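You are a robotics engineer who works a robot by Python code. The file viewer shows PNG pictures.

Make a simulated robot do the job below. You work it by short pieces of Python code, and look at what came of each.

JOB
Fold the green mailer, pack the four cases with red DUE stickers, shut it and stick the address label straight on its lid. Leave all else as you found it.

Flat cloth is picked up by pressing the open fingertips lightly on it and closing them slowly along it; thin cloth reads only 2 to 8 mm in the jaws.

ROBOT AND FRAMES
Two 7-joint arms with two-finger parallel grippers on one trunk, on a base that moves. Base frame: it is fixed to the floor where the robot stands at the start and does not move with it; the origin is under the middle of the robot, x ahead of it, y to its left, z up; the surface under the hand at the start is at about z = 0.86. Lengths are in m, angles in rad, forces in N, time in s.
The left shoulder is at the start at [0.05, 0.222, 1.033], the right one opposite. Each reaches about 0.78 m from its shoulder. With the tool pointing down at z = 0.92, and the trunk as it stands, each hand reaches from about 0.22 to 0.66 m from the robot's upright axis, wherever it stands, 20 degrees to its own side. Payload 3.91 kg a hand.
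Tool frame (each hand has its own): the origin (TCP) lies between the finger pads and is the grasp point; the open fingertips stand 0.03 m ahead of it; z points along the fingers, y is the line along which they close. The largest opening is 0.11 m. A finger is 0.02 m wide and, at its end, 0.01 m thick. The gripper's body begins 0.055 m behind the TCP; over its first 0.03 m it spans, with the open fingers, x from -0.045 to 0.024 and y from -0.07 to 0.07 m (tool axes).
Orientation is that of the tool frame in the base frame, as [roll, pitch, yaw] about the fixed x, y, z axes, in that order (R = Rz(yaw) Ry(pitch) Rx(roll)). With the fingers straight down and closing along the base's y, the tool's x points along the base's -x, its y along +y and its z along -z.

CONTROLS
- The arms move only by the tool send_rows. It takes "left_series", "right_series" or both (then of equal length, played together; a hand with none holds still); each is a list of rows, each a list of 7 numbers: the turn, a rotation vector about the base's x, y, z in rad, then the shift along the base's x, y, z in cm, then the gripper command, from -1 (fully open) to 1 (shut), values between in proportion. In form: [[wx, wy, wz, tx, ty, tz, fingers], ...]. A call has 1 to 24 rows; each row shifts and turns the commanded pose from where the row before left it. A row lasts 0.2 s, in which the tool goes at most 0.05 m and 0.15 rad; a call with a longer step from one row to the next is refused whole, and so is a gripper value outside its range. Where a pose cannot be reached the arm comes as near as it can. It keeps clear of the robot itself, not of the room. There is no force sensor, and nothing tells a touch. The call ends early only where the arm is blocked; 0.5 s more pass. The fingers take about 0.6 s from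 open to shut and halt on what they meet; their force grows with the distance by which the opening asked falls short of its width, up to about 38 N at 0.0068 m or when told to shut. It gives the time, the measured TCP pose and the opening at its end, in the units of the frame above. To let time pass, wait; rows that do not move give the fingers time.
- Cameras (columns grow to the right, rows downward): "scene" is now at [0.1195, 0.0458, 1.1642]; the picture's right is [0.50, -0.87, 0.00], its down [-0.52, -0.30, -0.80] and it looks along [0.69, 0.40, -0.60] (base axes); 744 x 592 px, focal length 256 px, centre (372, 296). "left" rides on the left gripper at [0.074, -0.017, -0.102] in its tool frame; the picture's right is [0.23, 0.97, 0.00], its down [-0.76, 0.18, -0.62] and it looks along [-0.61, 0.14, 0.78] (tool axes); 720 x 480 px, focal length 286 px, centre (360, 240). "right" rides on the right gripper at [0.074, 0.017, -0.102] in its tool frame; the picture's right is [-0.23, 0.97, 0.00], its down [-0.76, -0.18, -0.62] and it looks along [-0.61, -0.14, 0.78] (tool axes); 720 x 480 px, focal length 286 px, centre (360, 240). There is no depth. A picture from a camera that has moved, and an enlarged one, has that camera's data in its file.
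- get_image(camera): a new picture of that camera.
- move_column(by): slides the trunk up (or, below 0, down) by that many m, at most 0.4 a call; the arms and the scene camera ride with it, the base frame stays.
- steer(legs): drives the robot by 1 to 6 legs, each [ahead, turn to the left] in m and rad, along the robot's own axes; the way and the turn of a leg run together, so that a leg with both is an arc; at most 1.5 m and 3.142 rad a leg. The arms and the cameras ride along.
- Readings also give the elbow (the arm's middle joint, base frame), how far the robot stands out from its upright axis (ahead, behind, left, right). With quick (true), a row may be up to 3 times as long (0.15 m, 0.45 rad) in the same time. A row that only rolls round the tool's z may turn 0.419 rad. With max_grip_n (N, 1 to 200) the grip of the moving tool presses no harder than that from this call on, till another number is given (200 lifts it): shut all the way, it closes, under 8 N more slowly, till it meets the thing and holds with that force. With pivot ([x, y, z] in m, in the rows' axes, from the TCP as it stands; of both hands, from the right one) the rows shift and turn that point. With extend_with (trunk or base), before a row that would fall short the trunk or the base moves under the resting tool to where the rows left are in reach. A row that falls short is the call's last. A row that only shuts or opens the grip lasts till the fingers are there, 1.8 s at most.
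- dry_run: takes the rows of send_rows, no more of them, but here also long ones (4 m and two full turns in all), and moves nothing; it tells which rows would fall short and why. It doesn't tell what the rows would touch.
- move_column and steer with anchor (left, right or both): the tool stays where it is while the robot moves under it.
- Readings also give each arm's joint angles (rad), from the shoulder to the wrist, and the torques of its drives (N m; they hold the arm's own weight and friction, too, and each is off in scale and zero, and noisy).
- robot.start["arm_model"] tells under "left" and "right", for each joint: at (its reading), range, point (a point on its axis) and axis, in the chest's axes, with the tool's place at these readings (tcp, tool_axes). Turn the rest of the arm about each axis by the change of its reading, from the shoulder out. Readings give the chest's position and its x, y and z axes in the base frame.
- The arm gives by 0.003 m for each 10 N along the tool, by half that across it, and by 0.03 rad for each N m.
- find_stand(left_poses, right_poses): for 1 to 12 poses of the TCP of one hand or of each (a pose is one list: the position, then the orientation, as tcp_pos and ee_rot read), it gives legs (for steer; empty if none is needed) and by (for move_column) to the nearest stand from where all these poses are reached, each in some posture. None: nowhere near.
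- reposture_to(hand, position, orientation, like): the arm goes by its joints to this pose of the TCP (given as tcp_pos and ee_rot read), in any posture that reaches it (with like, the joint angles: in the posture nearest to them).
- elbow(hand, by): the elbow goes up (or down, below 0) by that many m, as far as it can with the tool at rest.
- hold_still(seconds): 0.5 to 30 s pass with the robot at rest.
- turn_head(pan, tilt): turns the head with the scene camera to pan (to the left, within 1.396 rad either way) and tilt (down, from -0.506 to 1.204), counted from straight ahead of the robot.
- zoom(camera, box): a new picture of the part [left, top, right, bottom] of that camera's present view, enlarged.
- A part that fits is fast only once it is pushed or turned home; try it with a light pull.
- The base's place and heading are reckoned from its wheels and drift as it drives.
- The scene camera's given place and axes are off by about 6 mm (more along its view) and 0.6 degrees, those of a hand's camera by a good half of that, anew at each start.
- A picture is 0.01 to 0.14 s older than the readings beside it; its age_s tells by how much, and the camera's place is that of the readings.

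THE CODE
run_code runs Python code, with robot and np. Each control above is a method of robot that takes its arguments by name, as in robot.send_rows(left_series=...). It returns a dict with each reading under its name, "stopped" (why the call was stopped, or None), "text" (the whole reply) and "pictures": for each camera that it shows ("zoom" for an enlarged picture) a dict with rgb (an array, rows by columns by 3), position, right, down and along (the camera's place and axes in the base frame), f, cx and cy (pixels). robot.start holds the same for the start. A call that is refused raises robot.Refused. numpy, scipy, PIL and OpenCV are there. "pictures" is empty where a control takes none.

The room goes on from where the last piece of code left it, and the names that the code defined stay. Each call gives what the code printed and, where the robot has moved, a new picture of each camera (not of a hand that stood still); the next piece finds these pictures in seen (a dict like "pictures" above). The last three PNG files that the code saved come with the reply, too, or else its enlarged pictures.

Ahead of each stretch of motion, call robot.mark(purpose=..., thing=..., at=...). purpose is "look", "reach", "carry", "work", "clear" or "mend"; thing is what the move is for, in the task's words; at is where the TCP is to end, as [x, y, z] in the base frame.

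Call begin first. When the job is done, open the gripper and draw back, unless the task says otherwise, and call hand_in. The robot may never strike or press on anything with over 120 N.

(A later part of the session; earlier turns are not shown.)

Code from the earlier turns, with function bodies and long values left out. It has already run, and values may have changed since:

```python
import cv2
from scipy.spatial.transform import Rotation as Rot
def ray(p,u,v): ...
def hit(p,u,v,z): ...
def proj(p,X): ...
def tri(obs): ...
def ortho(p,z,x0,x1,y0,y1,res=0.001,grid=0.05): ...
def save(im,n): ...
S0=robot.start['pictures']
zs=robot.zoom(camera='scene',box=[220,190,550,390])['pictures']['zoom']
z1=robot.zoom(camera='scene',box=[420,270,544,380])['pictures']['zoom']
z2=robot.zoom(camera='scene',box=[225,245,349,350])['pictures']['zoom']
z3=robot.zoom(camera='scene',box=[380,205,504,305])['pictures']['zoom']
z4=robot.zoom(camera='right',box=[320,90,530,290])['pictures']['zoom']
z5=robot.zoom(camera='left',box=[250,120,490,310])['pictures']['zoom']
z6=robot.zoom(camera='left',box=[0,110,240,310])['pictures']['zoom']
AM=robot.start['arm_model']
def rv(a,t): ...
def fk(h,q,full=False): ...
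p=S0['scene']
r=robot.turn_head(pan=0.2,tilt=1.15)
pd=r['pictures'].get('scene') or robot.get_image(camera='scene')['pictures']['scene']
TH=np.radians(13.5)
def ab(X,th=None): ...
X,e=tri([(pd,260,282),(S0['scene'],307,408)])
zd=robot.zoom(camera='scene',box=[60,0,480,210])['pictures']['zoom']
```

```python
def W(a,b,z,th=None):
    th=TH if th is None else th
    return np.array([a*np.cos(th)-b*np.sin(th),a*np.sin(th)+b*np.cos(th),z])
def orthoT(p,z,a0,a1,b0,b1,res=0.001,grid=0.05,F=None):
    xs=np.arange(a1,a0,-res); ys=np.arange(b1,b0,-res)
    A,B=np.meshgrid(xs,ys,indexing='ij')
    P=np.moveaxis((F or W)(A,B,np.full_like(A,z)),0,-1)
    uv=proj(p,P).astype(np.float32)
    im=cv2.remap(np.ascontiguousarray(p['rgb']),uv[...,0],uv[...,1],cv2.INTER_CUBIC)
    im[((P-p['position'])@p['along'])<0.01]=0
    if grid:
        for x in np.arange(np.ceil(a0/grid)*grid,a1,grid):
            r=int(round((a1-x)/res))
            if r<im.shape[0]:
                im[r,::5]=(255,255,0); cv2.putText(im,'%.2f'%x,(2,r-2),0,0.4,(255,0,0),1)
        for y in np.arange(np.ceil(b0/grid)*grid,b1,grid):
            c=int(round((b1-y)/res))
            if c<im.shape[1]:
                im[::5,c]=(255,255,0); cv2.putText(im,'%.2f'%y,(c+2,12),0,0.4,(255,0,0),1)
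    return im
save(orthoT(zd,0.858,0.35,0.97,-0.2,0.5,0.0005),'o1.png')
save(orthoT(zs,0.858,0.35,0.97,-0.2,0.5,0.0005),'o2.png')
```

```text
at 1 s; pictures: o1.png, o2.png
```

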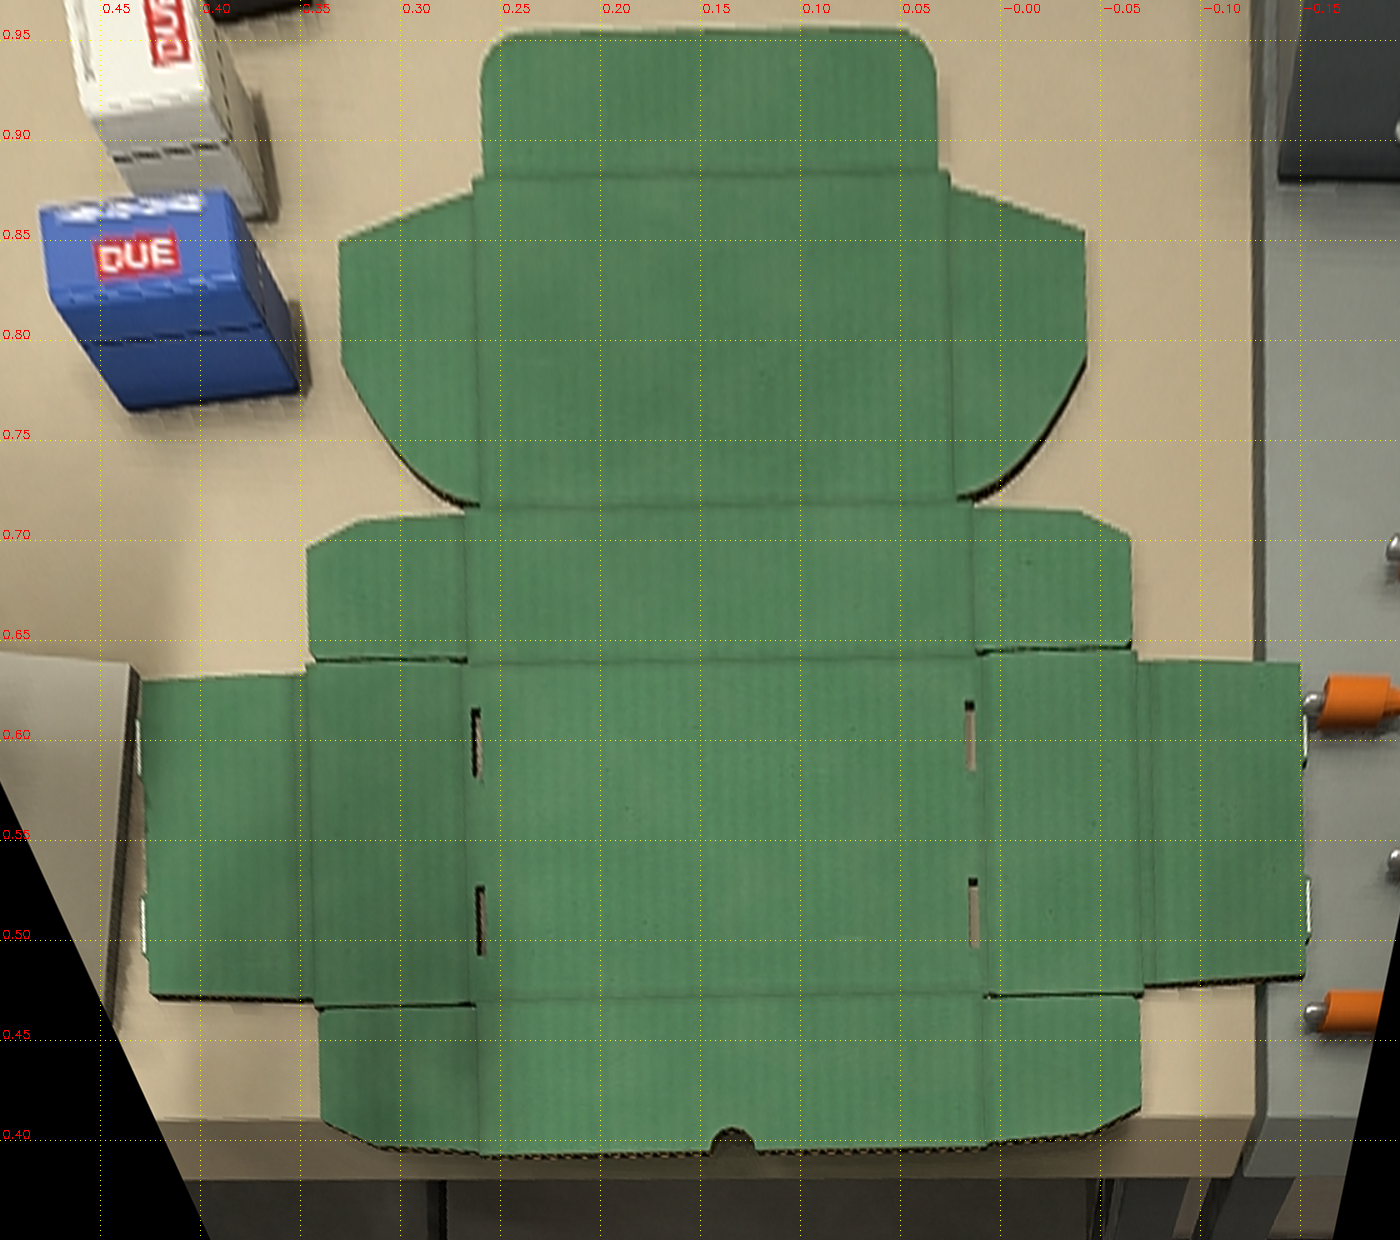

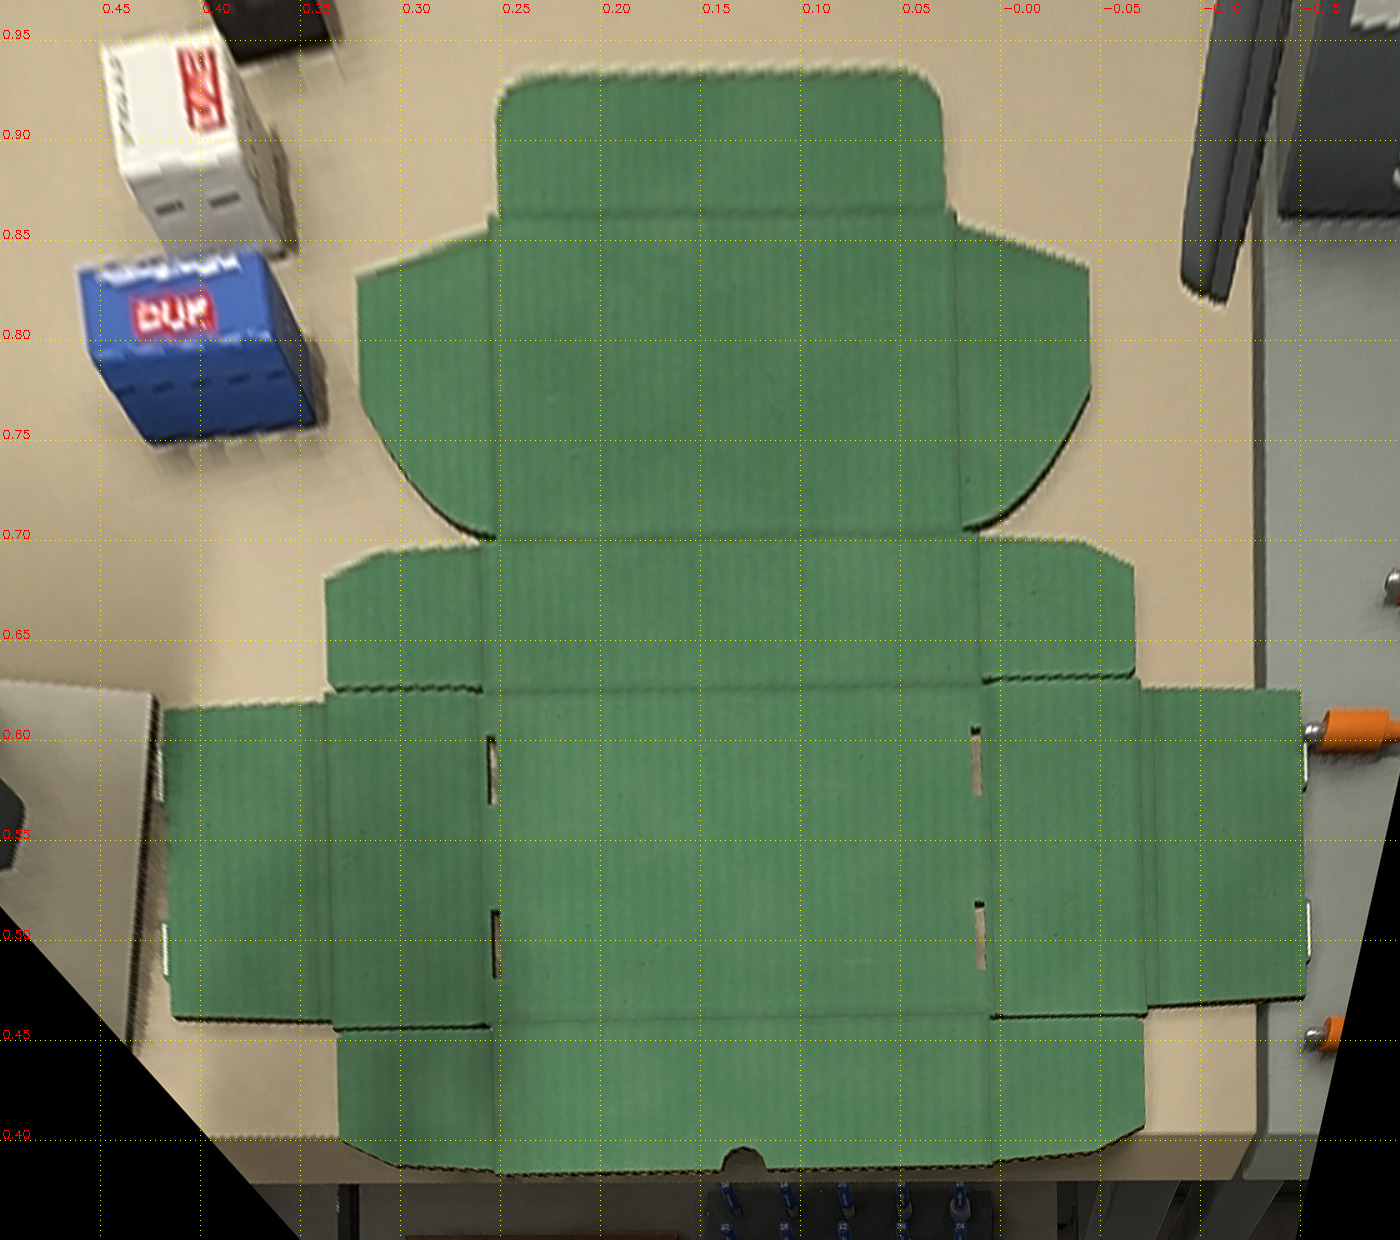

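```python
from scipy.optimize import least_squares
from scipy.spatial.transform import Slerp
def unit(v): v=np.asarray(v,float); return v/np.linalg.norm(v)
def Rzy(z,y):
    z=unit(z); y=np.asarray(y,float); y=unit(y-z*(y@z)); return np.stack([np.cross(y,z),y,z],1)
def Rzx(z,x):
    z=unit(z); x=np.asarray(x,float); x=unit(x-z*(x@z)); return np.stack([x,np.cross(z,x),z],1)
RD=Rzy([0,0,-1],[0,1,0])
D2R=np.pi/180
def Rx(d): return rv([1,0,0],d*D2R)
def Ry(d): return rv([0,1,0],d*D2R)
def Rz(d): return rv([0,0,1],d*D2R)
LIM={h:np.array(AM[h]['range']) for h in AM}
def ik(h,p,R,q0,it=120,center=0.02):
    q=np.array(q0,float); lo,hi=LIM[h].T; mid=(lo+hi)/2
    for k in range(it):
        pos,Rt,P,A=fk(h,q,True)
        e=np.r_[p-pos,0.3*Rot.from_matrix(R@Rt.T).as_rotvec()]
        J=np.r_[np.cross(A,pos-P).T,0.3*A.T]
        act=np.ones(7)
        for _ in range(2):
            Jw=J*act; Ji=Jw.T@np.linalg.inv(Jw@Jw.T+1e-4*np.eye(6))
            g=-center*((q-mid)/((hi-lo)/2))**5*5 if k<it-15 else np.zeros(7)
            dq=Ji@e+(np.eye(7)-Ji@Jw)@(g*act)
            bad=((q<=lo+1e-6)&(dq<0))|((q>=hi-1e-6)&(dq>0))
            if not bad.any(): break
            act[bad]=0
        m=np.abs(dq).max()
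        if m>0.25: dq*=0.25/m
        q=np.clip(q+dq,lo,hi)
        if np.linalg.norm(e)<2e-4 and m<1e-3: break
    pos,Rt=fk(h,q)
    return q,np.linalg.norm(p-pos),np.linalg.norm(Rot.from_matrix(R@Rt.T).as_rotvec())
QN={'left':np.array([0.5,0.9,0.2,1.6,0.9,-1.2,0.3]),'right':np.array([0.5,0.9,-0.2,1.6,-0.9,1.2,-0.3])}
def chk(h,p,R,cz,q0=None,name=''):
    q,ep,er=ik(h,np.array(p)-[0,0,cz],R,robot.start[h+'_joint angles'] if q0 is None else q0)
    el=fk(h,q,True)[2][3]+[0,0,cz]
    print('%-12s'%name,h[0],np.round(q,2),'err %.3f %.2f'%(ep,er),'marg %.2f'%np.min(np.minimum(q-LIM[h][:,0],LIM[h][:,1]-q)),'elbow',np.round(el,2)); return q
for cz in(1.10,1.18):
    print(cz)
    chk('left',[0.48,0.06,0.89],RD,cz,name='hold')
    chk('left',[0.35,0.06,0.88],RD,cz,name='hold near')
    q=chk('right',[0.33,-0.08,0.87],Ry(-35)@RD,cz,name='shovel')
    q=chk('right',[0.33,-0.24,0.87],Ry(-35)@RD,cz,q,name='shovel side')
    for yv in([0,0,1],[0,0,-1]):
        chk('right',[0.55,-0.12,0.93],Rzy([0.3,1,-0.2],yv),cz,q,name='fork')
    chk('right',[0.48,-0.12,0.96],Rzy([0.0,1,-0.0],[1,0,0]),cz,q,name='fork up')
    chk('right',[0.48,-0.12,0.96],Rzy([0.0,1,-0.0],[-1,0,0]),cz,q,name='fork up')
p=S0['scene']
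for u,v in[(226,128),(212,297)]:
    d=ray(p,u,v); o=p['position']; t=(0.443-ab(o)[1])/ab(d)[1]; print(ab(o+t*d))
```

```text
1.1
hold         l [-1.15  2.57  1.04  1.81  1.85 -1.08  1.1 ] err 0.069 0.13 marg 0.00 elbow [0.29 0.37 1.2 ]
hold near    l [-1.15  2.57  1.06  2.16  1.72 -1.09  1.46] err 0.038 0.07 marg 0.00 elbow [0.29 0.37 1.2 ]
shovel       r [ 1.72  0.42 -2.04  2.46 -2.34  1.53 -0.98] err 0.000 0.00 marg 0.06 elbow [ 0.33 -0.33  1.13]
shovel side  r [ 1.46  1.3  -1.86  2.51 -2.49  1.22 -1.73] err 0.028 0.03 marg 0.00 elbow [ 0.15 -0.5   1.08]
fork         r [ 0.63  0.48 -0.36  1.41 -1.32  1.14 -2.7 ] err 0.000 0.00 marg 0.30 elbow [ 0.22 -0.35  0.9 ]
fork         r [ 1.76  0.78 -2.06  1.33 -2.86 -0.74 -3.  ] err 0.092 0.40 marg 0.00 elbow [ 0.27 -0.42  1.13]
fork up      r [ 0.99  0.88 -1.17  1.47 -0.3   1.04 -1.68] err 0.000 0.00 marg 0.97 elbow [ 0.22 -0.44  0.99]
fork up      r [ 1.66  0.83 -2.2   1.47 -2.67 -1.08 -2.2 ] err 0.000 0.00 marg 0.19 elbow [ 0.26 -0.43  1.11]
1.18
hold         l [-1.15  2.57  0.85  1.87  1.79 -0.87  1.11] err 0.098 0.16 marg 0.00 elbow [0.29 0.37 1.27]
hold near    l [-1.15  2.57  0.83  2.18  1.58 -0.85  1.48] err 0.071 0.11 marg 0.00 elbow [0.29 0.37 1.27]
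shovel       r [ 1.44  0.41 -2.14  2.32 -2.64  1.53 -1.  ] err 0.000 0.00 marg 0.19 elbow [ 0.33 -0.33  1.13]
shovel side  r [ 0.21  1.2  -0.87  2.47 -2.86  1.26 -1.9 ] err 0.002 0.01 marg 0.00 elbow [ 0.09 -0.49  1.06]
fork         r [ 0.53  0.36 -0.26  1.23 -1.38  1.2  -2.93] err 0.000 0.00 marg 0.07 elbow [ 0.21 -0.32  0.95]
fork         r [ 1.65  0.51 -2.26  0.92 -2.86 -1.02 -3.  ] err 0.088 0.47 marg 0.00 elbow [ 0.32 -0.35  1.19]
fork up      r [ 0.58  0.61 -0.61  1.3  -0.78  1.27 -1.59] err 0.000 0.00 marg 0.74 elbow [ 0.2  -0.38  0.98]
fork up      r [ 1.44  0.74 -2.16  1.3  -2.68 -1.15 -2.33] err 0.000 0.00 marg 0.18 elbow [ 0.28 -0.41  1.14]
[0.5999 0.443  1.1299]
[0.4305 0.443  0.8542]
at 1 s; pictures: none, as the robot has not moved
```

```python
def marg(h,q): return np.min(np.minimum(q-LIM[h][:,0],LIM[h][:,1]-q))
def ikall(h,p,R,cz,n=25,seed=0,show=3,name=''):
    rng=np.random.default_rng(seed); out=[]
    sg=1 if h=='left' else -1
    for k in range(n):
        q0=np.array([rng.uniform(0,1.8),rng.uniform(0.2,1.2),sg*rng.uniform(0,1.8),rng.uniform(0.8,2.2),rng.uniform(-2.5,2.5),rng.uniform(-1.7,1.7),rng.uniform(-2.5,2.5)])
        q,ep,er=ik(h,np.array(p)-[0,0,cz],R,q0,it=70,center=0.05)
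        if ep<0.002 and er<0.02 and not any(np.abs(q-o).max()<0.5 for o in out): out.append(q)
    out.sort(key=lambda q:-marg(h,q))
    for q in out[:show]: print('%-12s'%name,h[0],np.round(q,2),'marg %.2f'%marg(h,q),'elbow',np.round(fk(h,q,True)[2][3]+[0,0,cz],2))
    if not out and show: print(name,'none')
    return out
for cz in(1.10,1.20):
    print(cz)
    ikall('left',[0.50,0.06,0.89],RD,cz,name='hold',n=12)
    ikall('left',[0.38,0.06,0.88],RD,cz,name='hold near',n=12)
    ikall('right',[0.36,-0.08,0.87],Ry(-35)@RD,cz,name='shovel',n=12)
    ikall('right',[0.36,-0.24,0.87],Ry(-35)@RD,cz,name='shovel side',n=12)
```

```text
1.1
hold         l [ 1.62  0.32 -1.72  1.37 -1.5   1.45 -2.1 ] marg 0.55 elbow [0.34 0.3  1.11]
hold near    l [ 1.64  0.47 -1.75  1.92 -1.56  1.41 -1.7 ] marg 0.59 elbow [0.32 0.34 1.12]
shovel       r [ 1.68  0.48 -1.99  2.37 -2.35  1.48 -1.11] marg 0.14 elbow [ 0.32 -0.34  1.12]
shovel       r [ 1.49  0.54 -1.82  2.37  0.73 -1.61  1.9 ] marg 0.14 elbow [ 0.31 -0.36  1.07]
shovel       r [ 0.04 -0.16 -0.57  2.37 -0.44 -1.91  0.28] marg 0.10 elbow [ 0.08 -0.16  0.81]
shovel side none
1.2
hold         l [ 1.39  0.29 -1.71  1.28 -1.68  1.35 -2.12] marg 0.66 elbow [0.34 0.29 1.15]
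hold         l [ 0.83  0.08 -0.73  1.28  0.59 -1.88  0.7 ] marg 0.13 elbow [0.28 0.23 1.01]
hold         l [ 0.64 -0.38 -0.05  1.28  2.85  1.95 -2.98] marg 0.01 elbow [0.23 0.11 0.99]
hold near    l [ 1.36  0.45 -1.76  1.83 -1.83  1.35 -1.72] marg 0.66 elbow [0.32 0.33 1.14]
shovel       r [ 0.94  0.58 -1.65  2.2   0.28 -1.6   1.65] marg 0.31 elbow [ 0.26 -0.37  1.04]
shovel       r [ 0.32  0.45 -1.03  2.2  -0.03 -1.67  1.08] marg 0.31 elbow [ 0.15 -0.34  0.94]
shovel       r [-0.07  0.1  -0.63  2.2  -0.32 -1.58  0.56] marg 0.31 elbow [ 0.04 -0.24  0.9 ]
shovel side  r [ 0.33  1.14 -0.99  2.33  0.27 -1.21  1.23] marg 0.18 elbow [ 0.11 -0.49  1.07]
shovel side  r [-0.27  0.36 -0.1   2.34  0.15 -1.41  0.32] marg 0.18 elbow [-0.01 -0.33  0.93]
shovel side  r [ 0.55  1.18 -1.22  2.33 -2.86  1.18 -1.81] marg 0.00 elbow [ 0.12 -0.49  1.09]
at 1 s; pictures: none, as the robot has not moved
```

```python
VIEWS={'zs':zs,'zd':zd,'z1':z1,'z2':z2,'z3':z3,'z4':z4,'z5':z5,'z6':z6}
tgt=W(0.025,0.140,0); d=tgt[:2]-np.array([0.0013,0.0029]); ang=np.arctan2(d[1],d[0]); print(tgt,ang,np.linalg.norm(d))
robot.mark(purpose='reach',thing='green mailer (stand square in front of it)',at=[0.385,0.24,1.22])
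r=robot.move_column(by=0.15); print(r['stopped'])
r=robot.steer(legs=[[0,ang+0.001],[float(np.linalg.norm(d)),0],[0,14.2*D2R-ang]]); print(r['stopped'])
r=robot.turn_head(pan=0.0,tilt=0.8); print(r['text'])
```

```text
[-0.0084  0.142   0.    ] 1.6402411559006889 0.13940393148866242
None
None
t: 13.8
left_tcp_pos: [0.1632, 0.6148, 1.1714]
left_ee_rot: [-3.141, -0.001, -2.872]
left_grip_width: 0.1098
left_joint angles: [0.356, 1.758, 0.15, 1.962, 1.953, -1.96, 0.447]
left_joint torques: [4.22, 9.08, 8.53, -1.96, 0.13, 0.05, 0.01]
left_elbow: [-0.0972, 0.6419, 1.2462]
right_tcp_pos: [0.3785, 0.2467, 1.2243]
right_ee_rot: [3.139, 0.001, -2.873]
right_grip_width: 0.11
right_joint angles: [1.901, 0.138, -1.216, 1.374, -1.3, 2.009, -1.785]
right_joint torques: [13.5, 0.85, 4.76, -0.97, 0.02, 0.0, -0.1]
right_elbow: [0.3741, -0.012, 1.2831]
trunk travel left (down, up): [-0.425, 0.057]
robot x, y, heading: [-0.0075, 0.1364, 0.268]
stands out: [0.448, 0.293, 0.579, 0.312]
chest position: [-0.0091, 0.1337, 1.1843]
chest axes: [[0.9641, 0.2654, 0.0], [-0.2654, 0.9641, 0.0], [0.0, 0.0, 1.0]]
head pan, tilt: [0.002, 0.801]
at 14 s; pictures: scene, right, left
```

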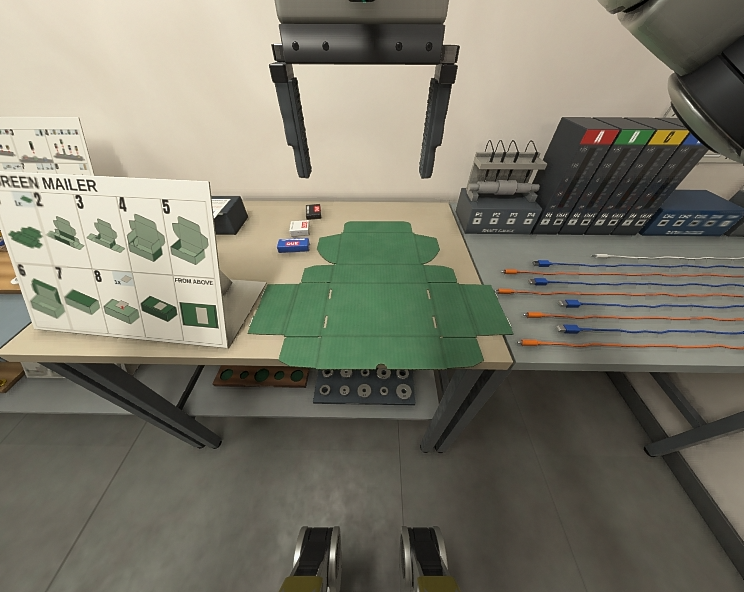

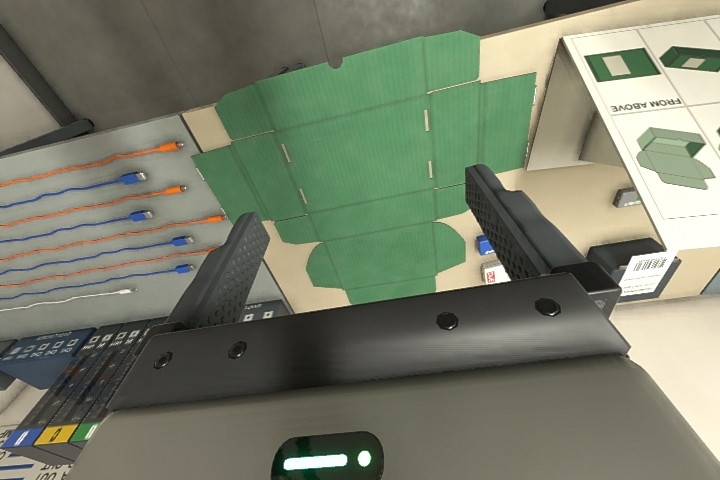

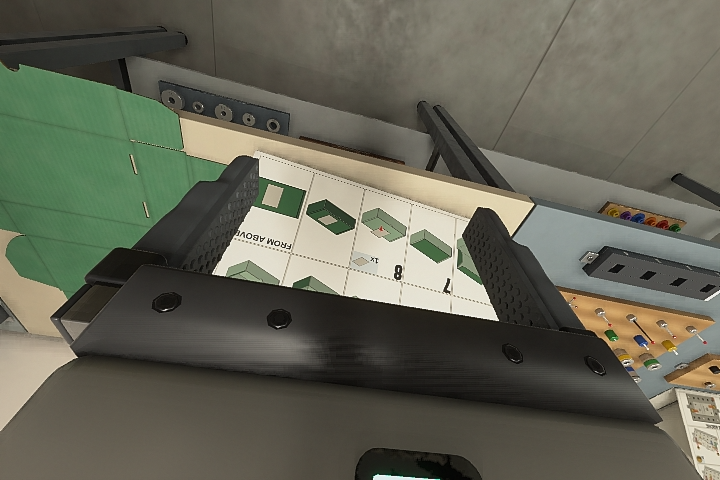

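```python
S1=dict(seen); R1=r
robot.zoom(camera='scene',box=[0,170,230,350])
robot.zoom(camera='scene',box=[30,190,130,270])
robot.zoom(camera='scene',box=[115,190,220,273])
```

```text
at 14 s; pictures: 023_zoom.png, 024_zoom.png, 025_zoom.png
```

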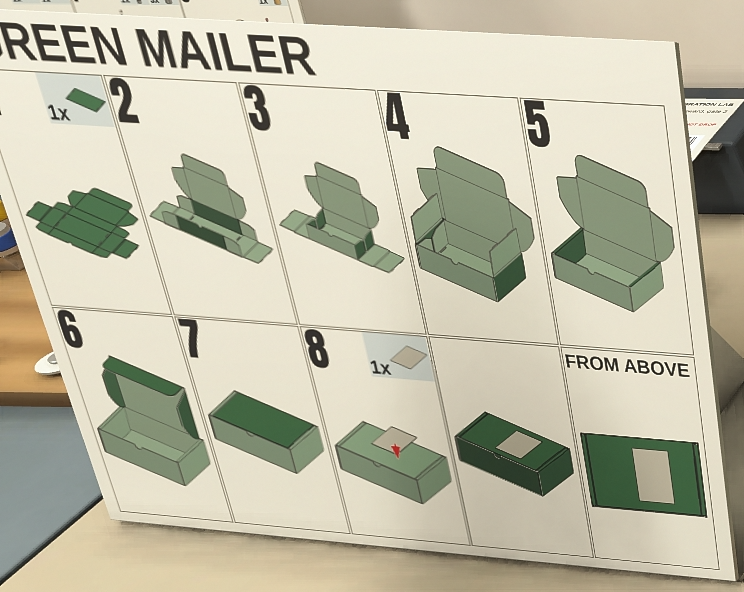

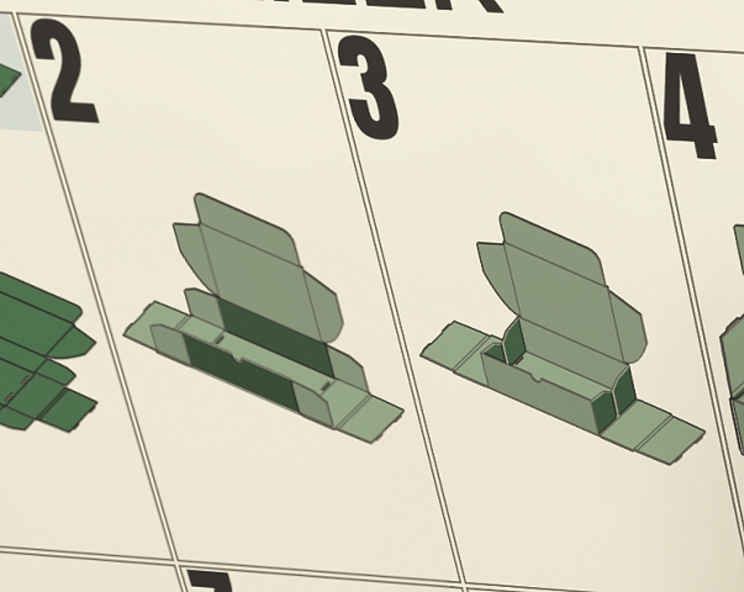

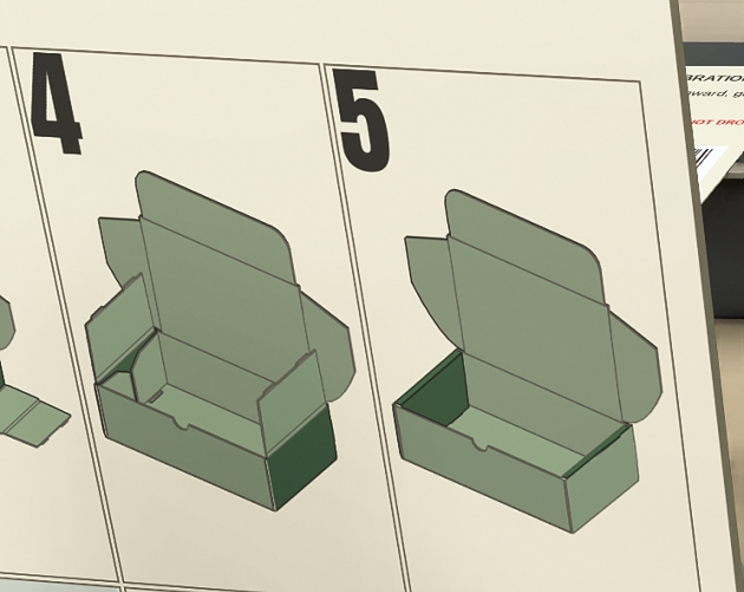

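```python
VIEWS['s1']=robot.zoom(camera='scene',box=[240,180,530,410])['pictures']['zoom']
VIEWS['r1']=robot.zoom(camera='right',box=[170,20,560,310])['pictures']['zoom']
VIEWS['l1']=robot.zoom(camera='left',box=[0,50,300,310])['pictures']['zoom']
```

```text
at 14 s; pictures: 026_zoom.png, 027_zoom.png, 028_zoom.png
```

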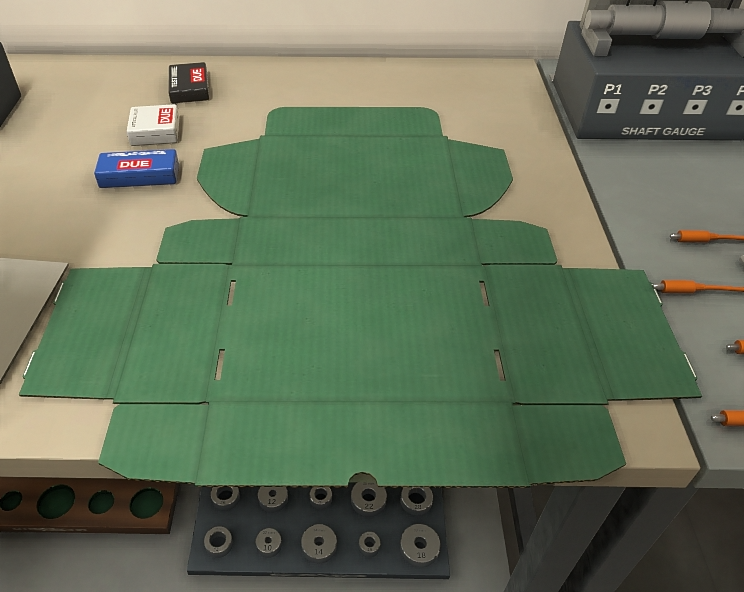

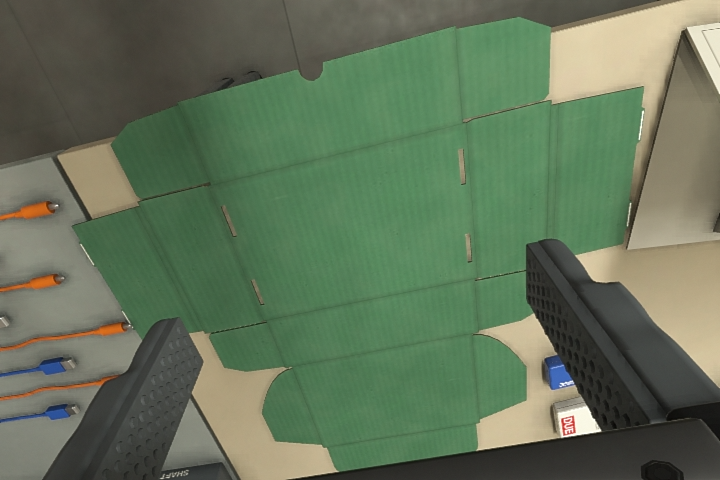

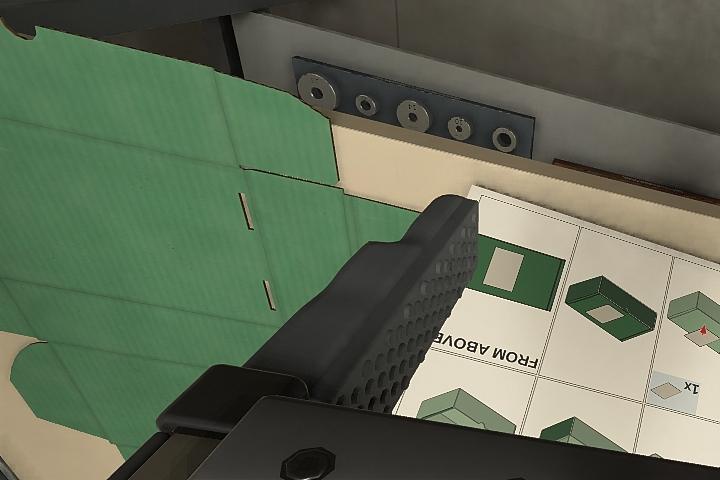

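```python
def green(im):
    f=im.astype(np.float32); g=f[...,1]-0.5*(f[...,0]+f[...,2]); 
    m=np.median(g[g>15]) if (g>15).any() else 40
    return np.clip((g/m-0.15)/0.6,0,1)
A0,A1,B0,B1,RES=0.34,0.99,-0.21,0.49,0.0005
def om(p,z=0.858):
    im=orthoT(p,z,A0,A1,B0,B1,RES,0); return im,green(im)
ref_im,ref=om(VIEWS['s1'])
save(orthoT(VIEWS['s1'],0.858,A0,A1,B0,B1,RES),'o1.png')
cs=cv2.goodFeaturesToTrack(cv2.GaussianBlur(ref,(0,0),2),60,0.03,30,blockSize=11)[:,0]
vis=ref_im.copy()
for i,(c,r_) in enumerate(cs): cv2.circle(vis,(int(c),int(r_)),5,(255,0,0),1); cv2.putText(vis,str(i),(int(c)+6,int(r_)),0,0.5,(255,255,0),1)
save(vis,'o2.png'); print(len(cs))
```

```text
48
at 14 s; pictures: o1.png, o2.png
```

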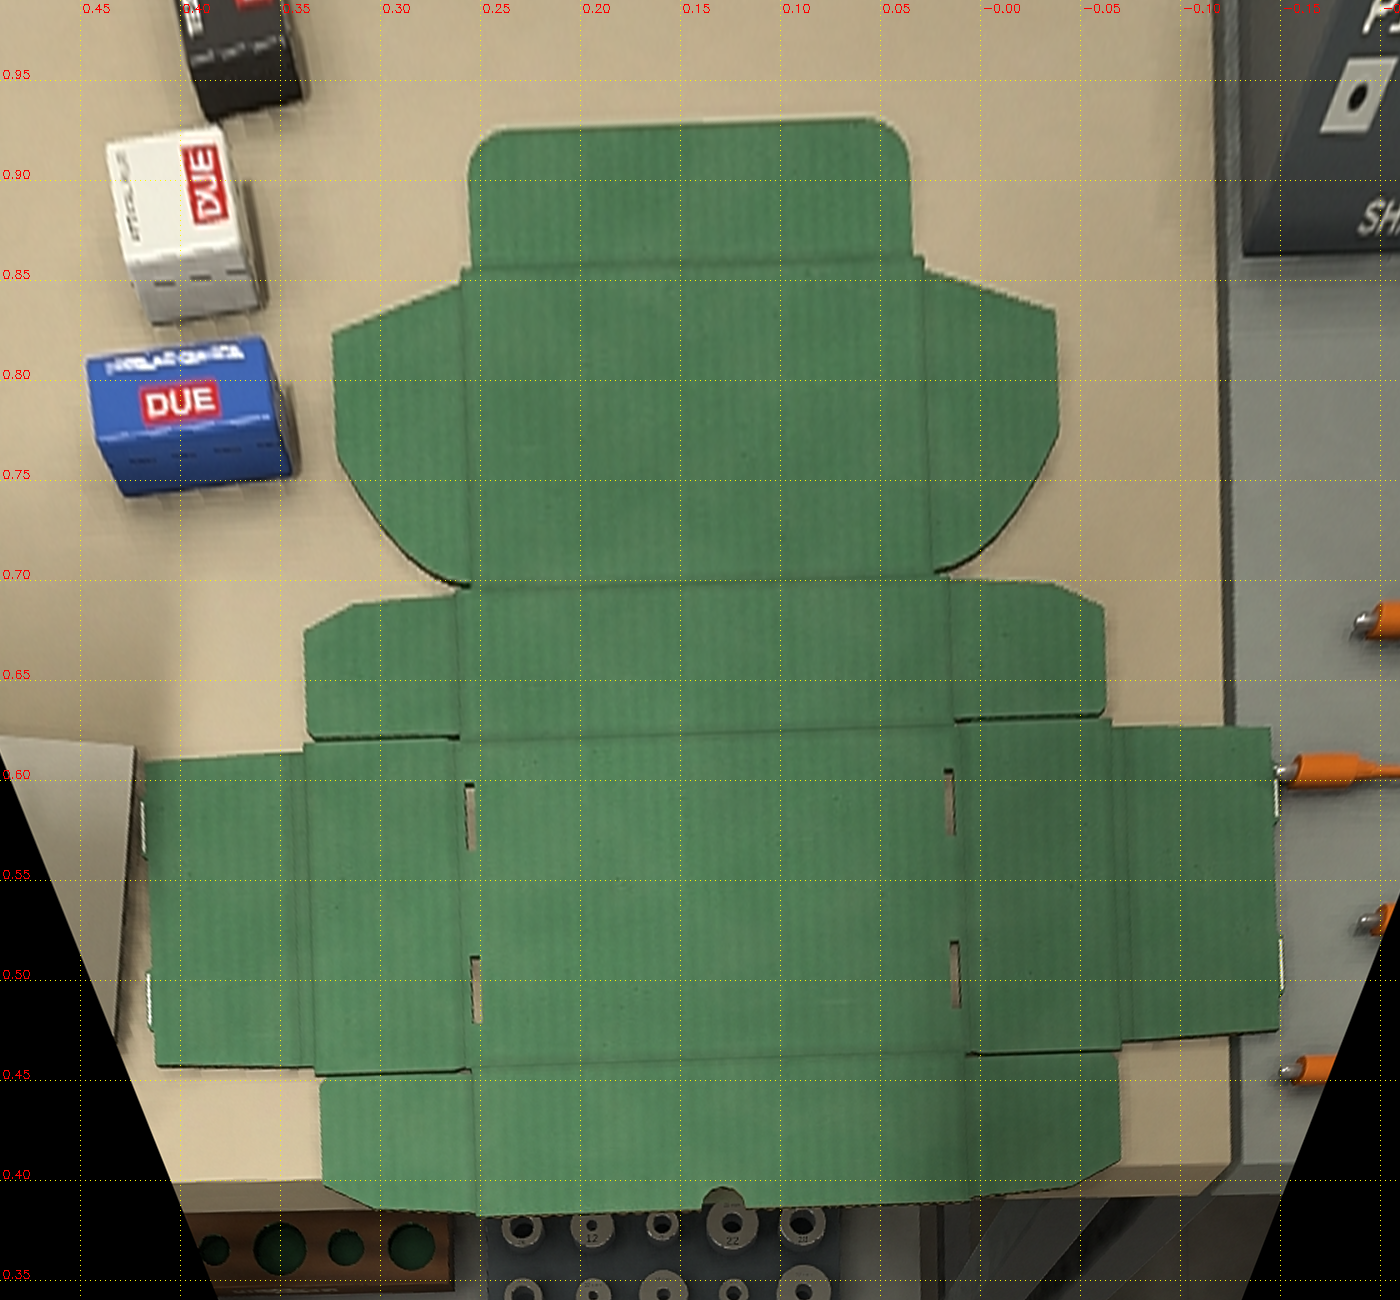

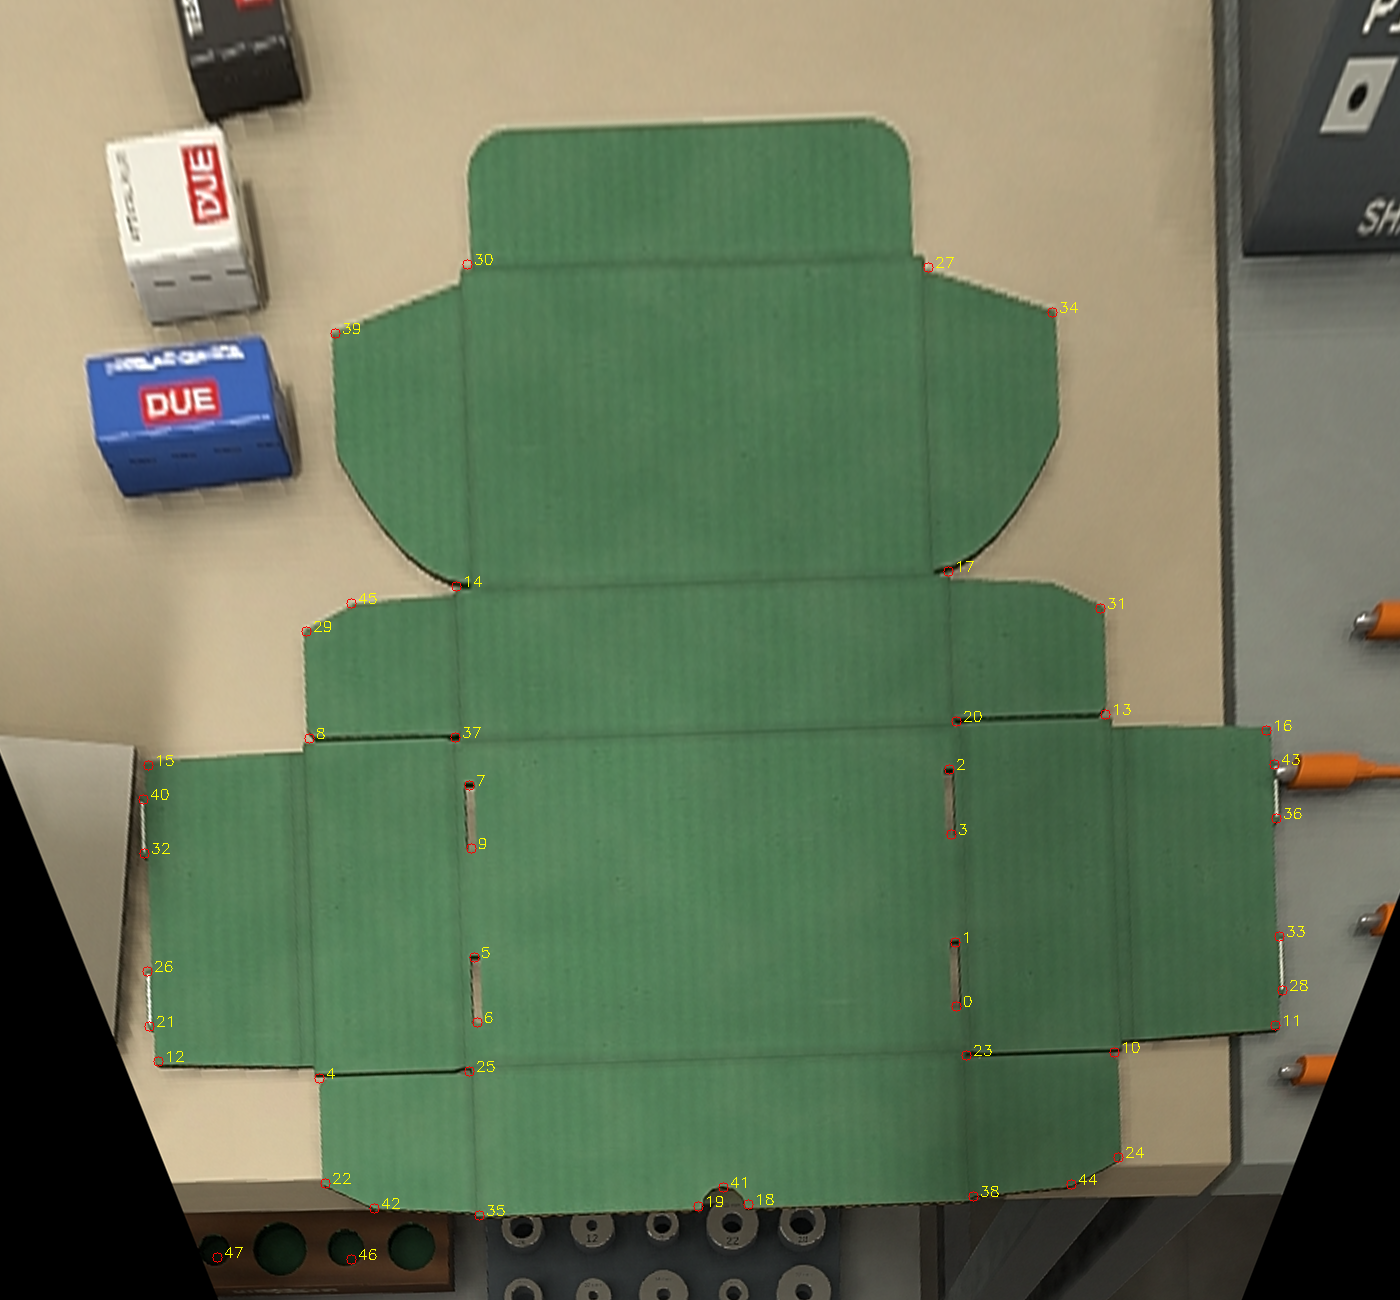

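```python
LM=[0,1,2,3,4,5,6,7,8,9,10,11,12,13,14,15,16,17,20,23,24,22,25,27,29,30,31,34,37,39,41]
CAMOF={'zs':('scene',0),'zd':('scene',0),'z4':('right',0),'z5':('left',0),'z6':('left',0),'s1':('scene',1),'r1':('right',1),'l1':('left',1),'R0':('right',0)}
VIEWS['R0']=S0['right']
def px2W(c,r_,z=0.858): return W(A1-r_*RES,B1-c*RES,z)
OBS=[]
for n,(cam,st) in CAMOF.items():
    p=VIEWS[n]; im,g=om(p); valid=(im.sum(-1)>0).astype(np.float32); k=0; raw=[]
    for i in LM:
        c,r_=cs[i].astype(int); h=26; s=56 if n=='zd' else 36
        T=ref[r_-h:r_+h+1,c-h:c+h+1]; y0,x0=max(r_-h-s,0),max(c-h-s,0); I=g[y0:r_+h+s+1,x0:c+h+s+1]
        m=cv2.matchTemplate(I,T,cv2.TM_CCOEFF_NORMED); _,mx,_,(x,y)=cv2.minMaxLoc(m)
        if mx<0.82 or x==0 or y==0 or x==m.shape[1]-1 or y==m.shape[0]-1: continue
        dx=0.5*(m[y,x-1]-m[y,x+1])/(m[y,x-1]-2*m[y,x]+m[y,x+1]); dy=0.5*(m[y-1,x]-m[y+1,x])/(m[y-1,x]-2*m[y,x]+m[y+1,x])
        cc,rr=x0+x+dx+h,y0+y+dy+h
        if valid[int(rr)-h:int(rr)+h,int(cc)-h:int(cc)+h].min()<1: continue
        raw.append((i,cc,rr,c,r_))
    if len(raw)>=5:
        a_=np.array([[x[3],x[4]] for x in raw],np.float32); b_=np.array([[x[1],x[2]] for x in raw],np.float32)
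        M,inl=cv2.estimateAffine2D(a_,b_,ransacReprojThreshold=5); raw=[x for x,j in zip(raw,inl[:,0]) if j]
    for i,cc,rr,c,r_ in raw: OBS.append((n,i,proj(p,px2W(cc,rr))))
    print(n,[x[0] for x in raw])
def corr(p,e):
    R=np.stack([p['right'],p['down'],p['along']],1)
    u_,_,vt=np.linalg.svd(R); R=u_@vt
    R2=R@Rot.from_rotvec(e[3:]).as_matrix(); q=dict(p)
    q['position']=p['position']+R@e[:3]; q['right'],q['down'],q['along']=R2.T; return q
CI={'scene':0,'left':1,'right':2}
SIG={'scene':np.array([.004,.004,.008,.007,.007,.007]),'left':np.array([.002,.002,.004,.004,.004,.004]),'right':np.array([.002,.002,.004,.004,.004,.004])}
def res(x,extra=None):
    E={c:x[6*i:6*i+6] for c,i in CI.items()}; od=x[18:21]; z=x[21]; L=x[22:22+2*len(LM)].reshape(-1,2)
    PC={n:corr(VIEWS[n],E[c]) for n,(c,s) in CAMOF.items()}; out=[]
    for n,i,uv in OBS:
        X=np.r_[L[LM.index(i)],z]
        if CAMOF[n][1]==0: X=rv([0,0,1],od[2])@X+[od[0],od[1],0]
        out+=list((hit(PC[n],uv[0],uv[1],z)-X)[:2]/0.0005)
    for c in CI: out+=list(E[c]/SIG[c])
    out+=list(od/[0.01,0.01,0.02]); out.append((z-0.862)/0.005)
    if extra: out+=extra(E,x)
    return np.array(out)
x0=np.r_[np.zeros(21),0.858,np.array([px2W(*cs[i].astype(int))[:2] for i in LM]).ravel()]
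sol=least_squares(res,x0,loss='soft_l1',x_scale=0.001)
x=sol.x; cov=np.linalg.inv(sol.jac.T@sol.jac); sd=np.sqrt(np.diag(cov))
for c,i in CI.items(): print(c,x[6*i:6*i+6],sd[6*i:6*i+6])
print('odo',x[18:21],'z',x[21],sd[21],'rms mm',np.sqrt(np.mean(sol.fun[:2*len(OBS)]**2))*0.5)
```

```text
zs [0, 1, 2, 3, 4, 5, 6, 7, 8, 9, 12, 13, 14, 15, 16, 17, 23, 22, 25, 27, 29, 30, 31, 34, 37, 39]
zd [0, 3, 5, 8, 9, 13, 15, 16, 23, 22, 25, 27, 29, 30, 31, 34, 37, 39]
z4 [0, 10, 11, 13, 16, 23, 24, 31]
z5 [6, 9, 15]
z6 [0, 6, 16, 41]
s1 [0, 1, 2, 3, 4, 5, 6, 7, 8, 9, 10, 11, 12, 13, 14, 15, 16, 17, 20, 23, 24, 22, 25, 27, 29, 30, 31, 34, 37, 39, 41]
r1 [0, 1, 2, 3, 4, 5, 6, 7, 9, 10, 11, 12, 13, 14, 15, 17, 20, 23, 22, 25, 27, 30, 31, 34, 37, 39, 41]
l1 [4, 17, 22, 25, 27, 34]
R0 [0, 10, 11, 13, 14, 16, 23, 24, 30, 31]
scene [ 0.0032 -0.0029  0.0064 -0.0024  0.0015 -0.0016] [0.001  0.0008 0.0006 0.0008 0.0007 0.0007]
left [-0.0042 -0.0019 -0.0018  0.0034 -0.008  -0.009 ] [0.0013 0.001  0.0012 0.0017 0.0013 0.0011]
right [-0.0009 -0.0058 -0.0069 -0.0006  0.0038  0.0011] [0.001  0.0012 0.0008 0.0016 0.0011 0.0009]
odo [-0.0032  0.0016 -0.0114] z 0.8664872432643294 0.0012407551241226651 rms mm 0.2746108429266736
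at 14 s; pictures: none, as the robot has not moved
```

```python
def st(r,h): return np.array(r[h+'_tcp_pos']),Rot.from_euler('xyz',r[h+'_ee_rot']).as_matrix()
def tipcorners(p,R,w=0.11):
    return np.array([p+R@np.array([sx*0.01,sy*(w/2+t),0.03]) for sy in(-1,1) for t in (0,0.01) for sx in(-1,1)])
def drawpts(pic,X,col=(255,0,0),im=None):
    im=pic['rgb'].copy() if im is None else im
    for u,v in proj(pic,X): cv2.drawMarker(im,(int(round(u)),int(round(v))),col,cv2.MARKER_CROSS,9,1)
    return im
pR,RR=st(R1,'right'); pL,RL=st(R1,'left')
fs=robot.zoom(camera='scene',box=[255,30,475,205])['pictures']['zoom']
fr=robot.zoom(camera='right',box=[190,130,550,370])['pictures']['zoom']
fl=robot.zoom(camera='left',box=[170,130,530,370])['pictures']['zoom']
save(drawpts(fs,tipcorners(pR,RR)),'o1.png');save(drawpts(fr,tipcorners(pR,RR)),'o2.png');save(drawpts(fl,tipcorners(pL,RL)),'o3.png')
```

```text
at 14 s; pictures: o1.png, o2.png, o3.png
```

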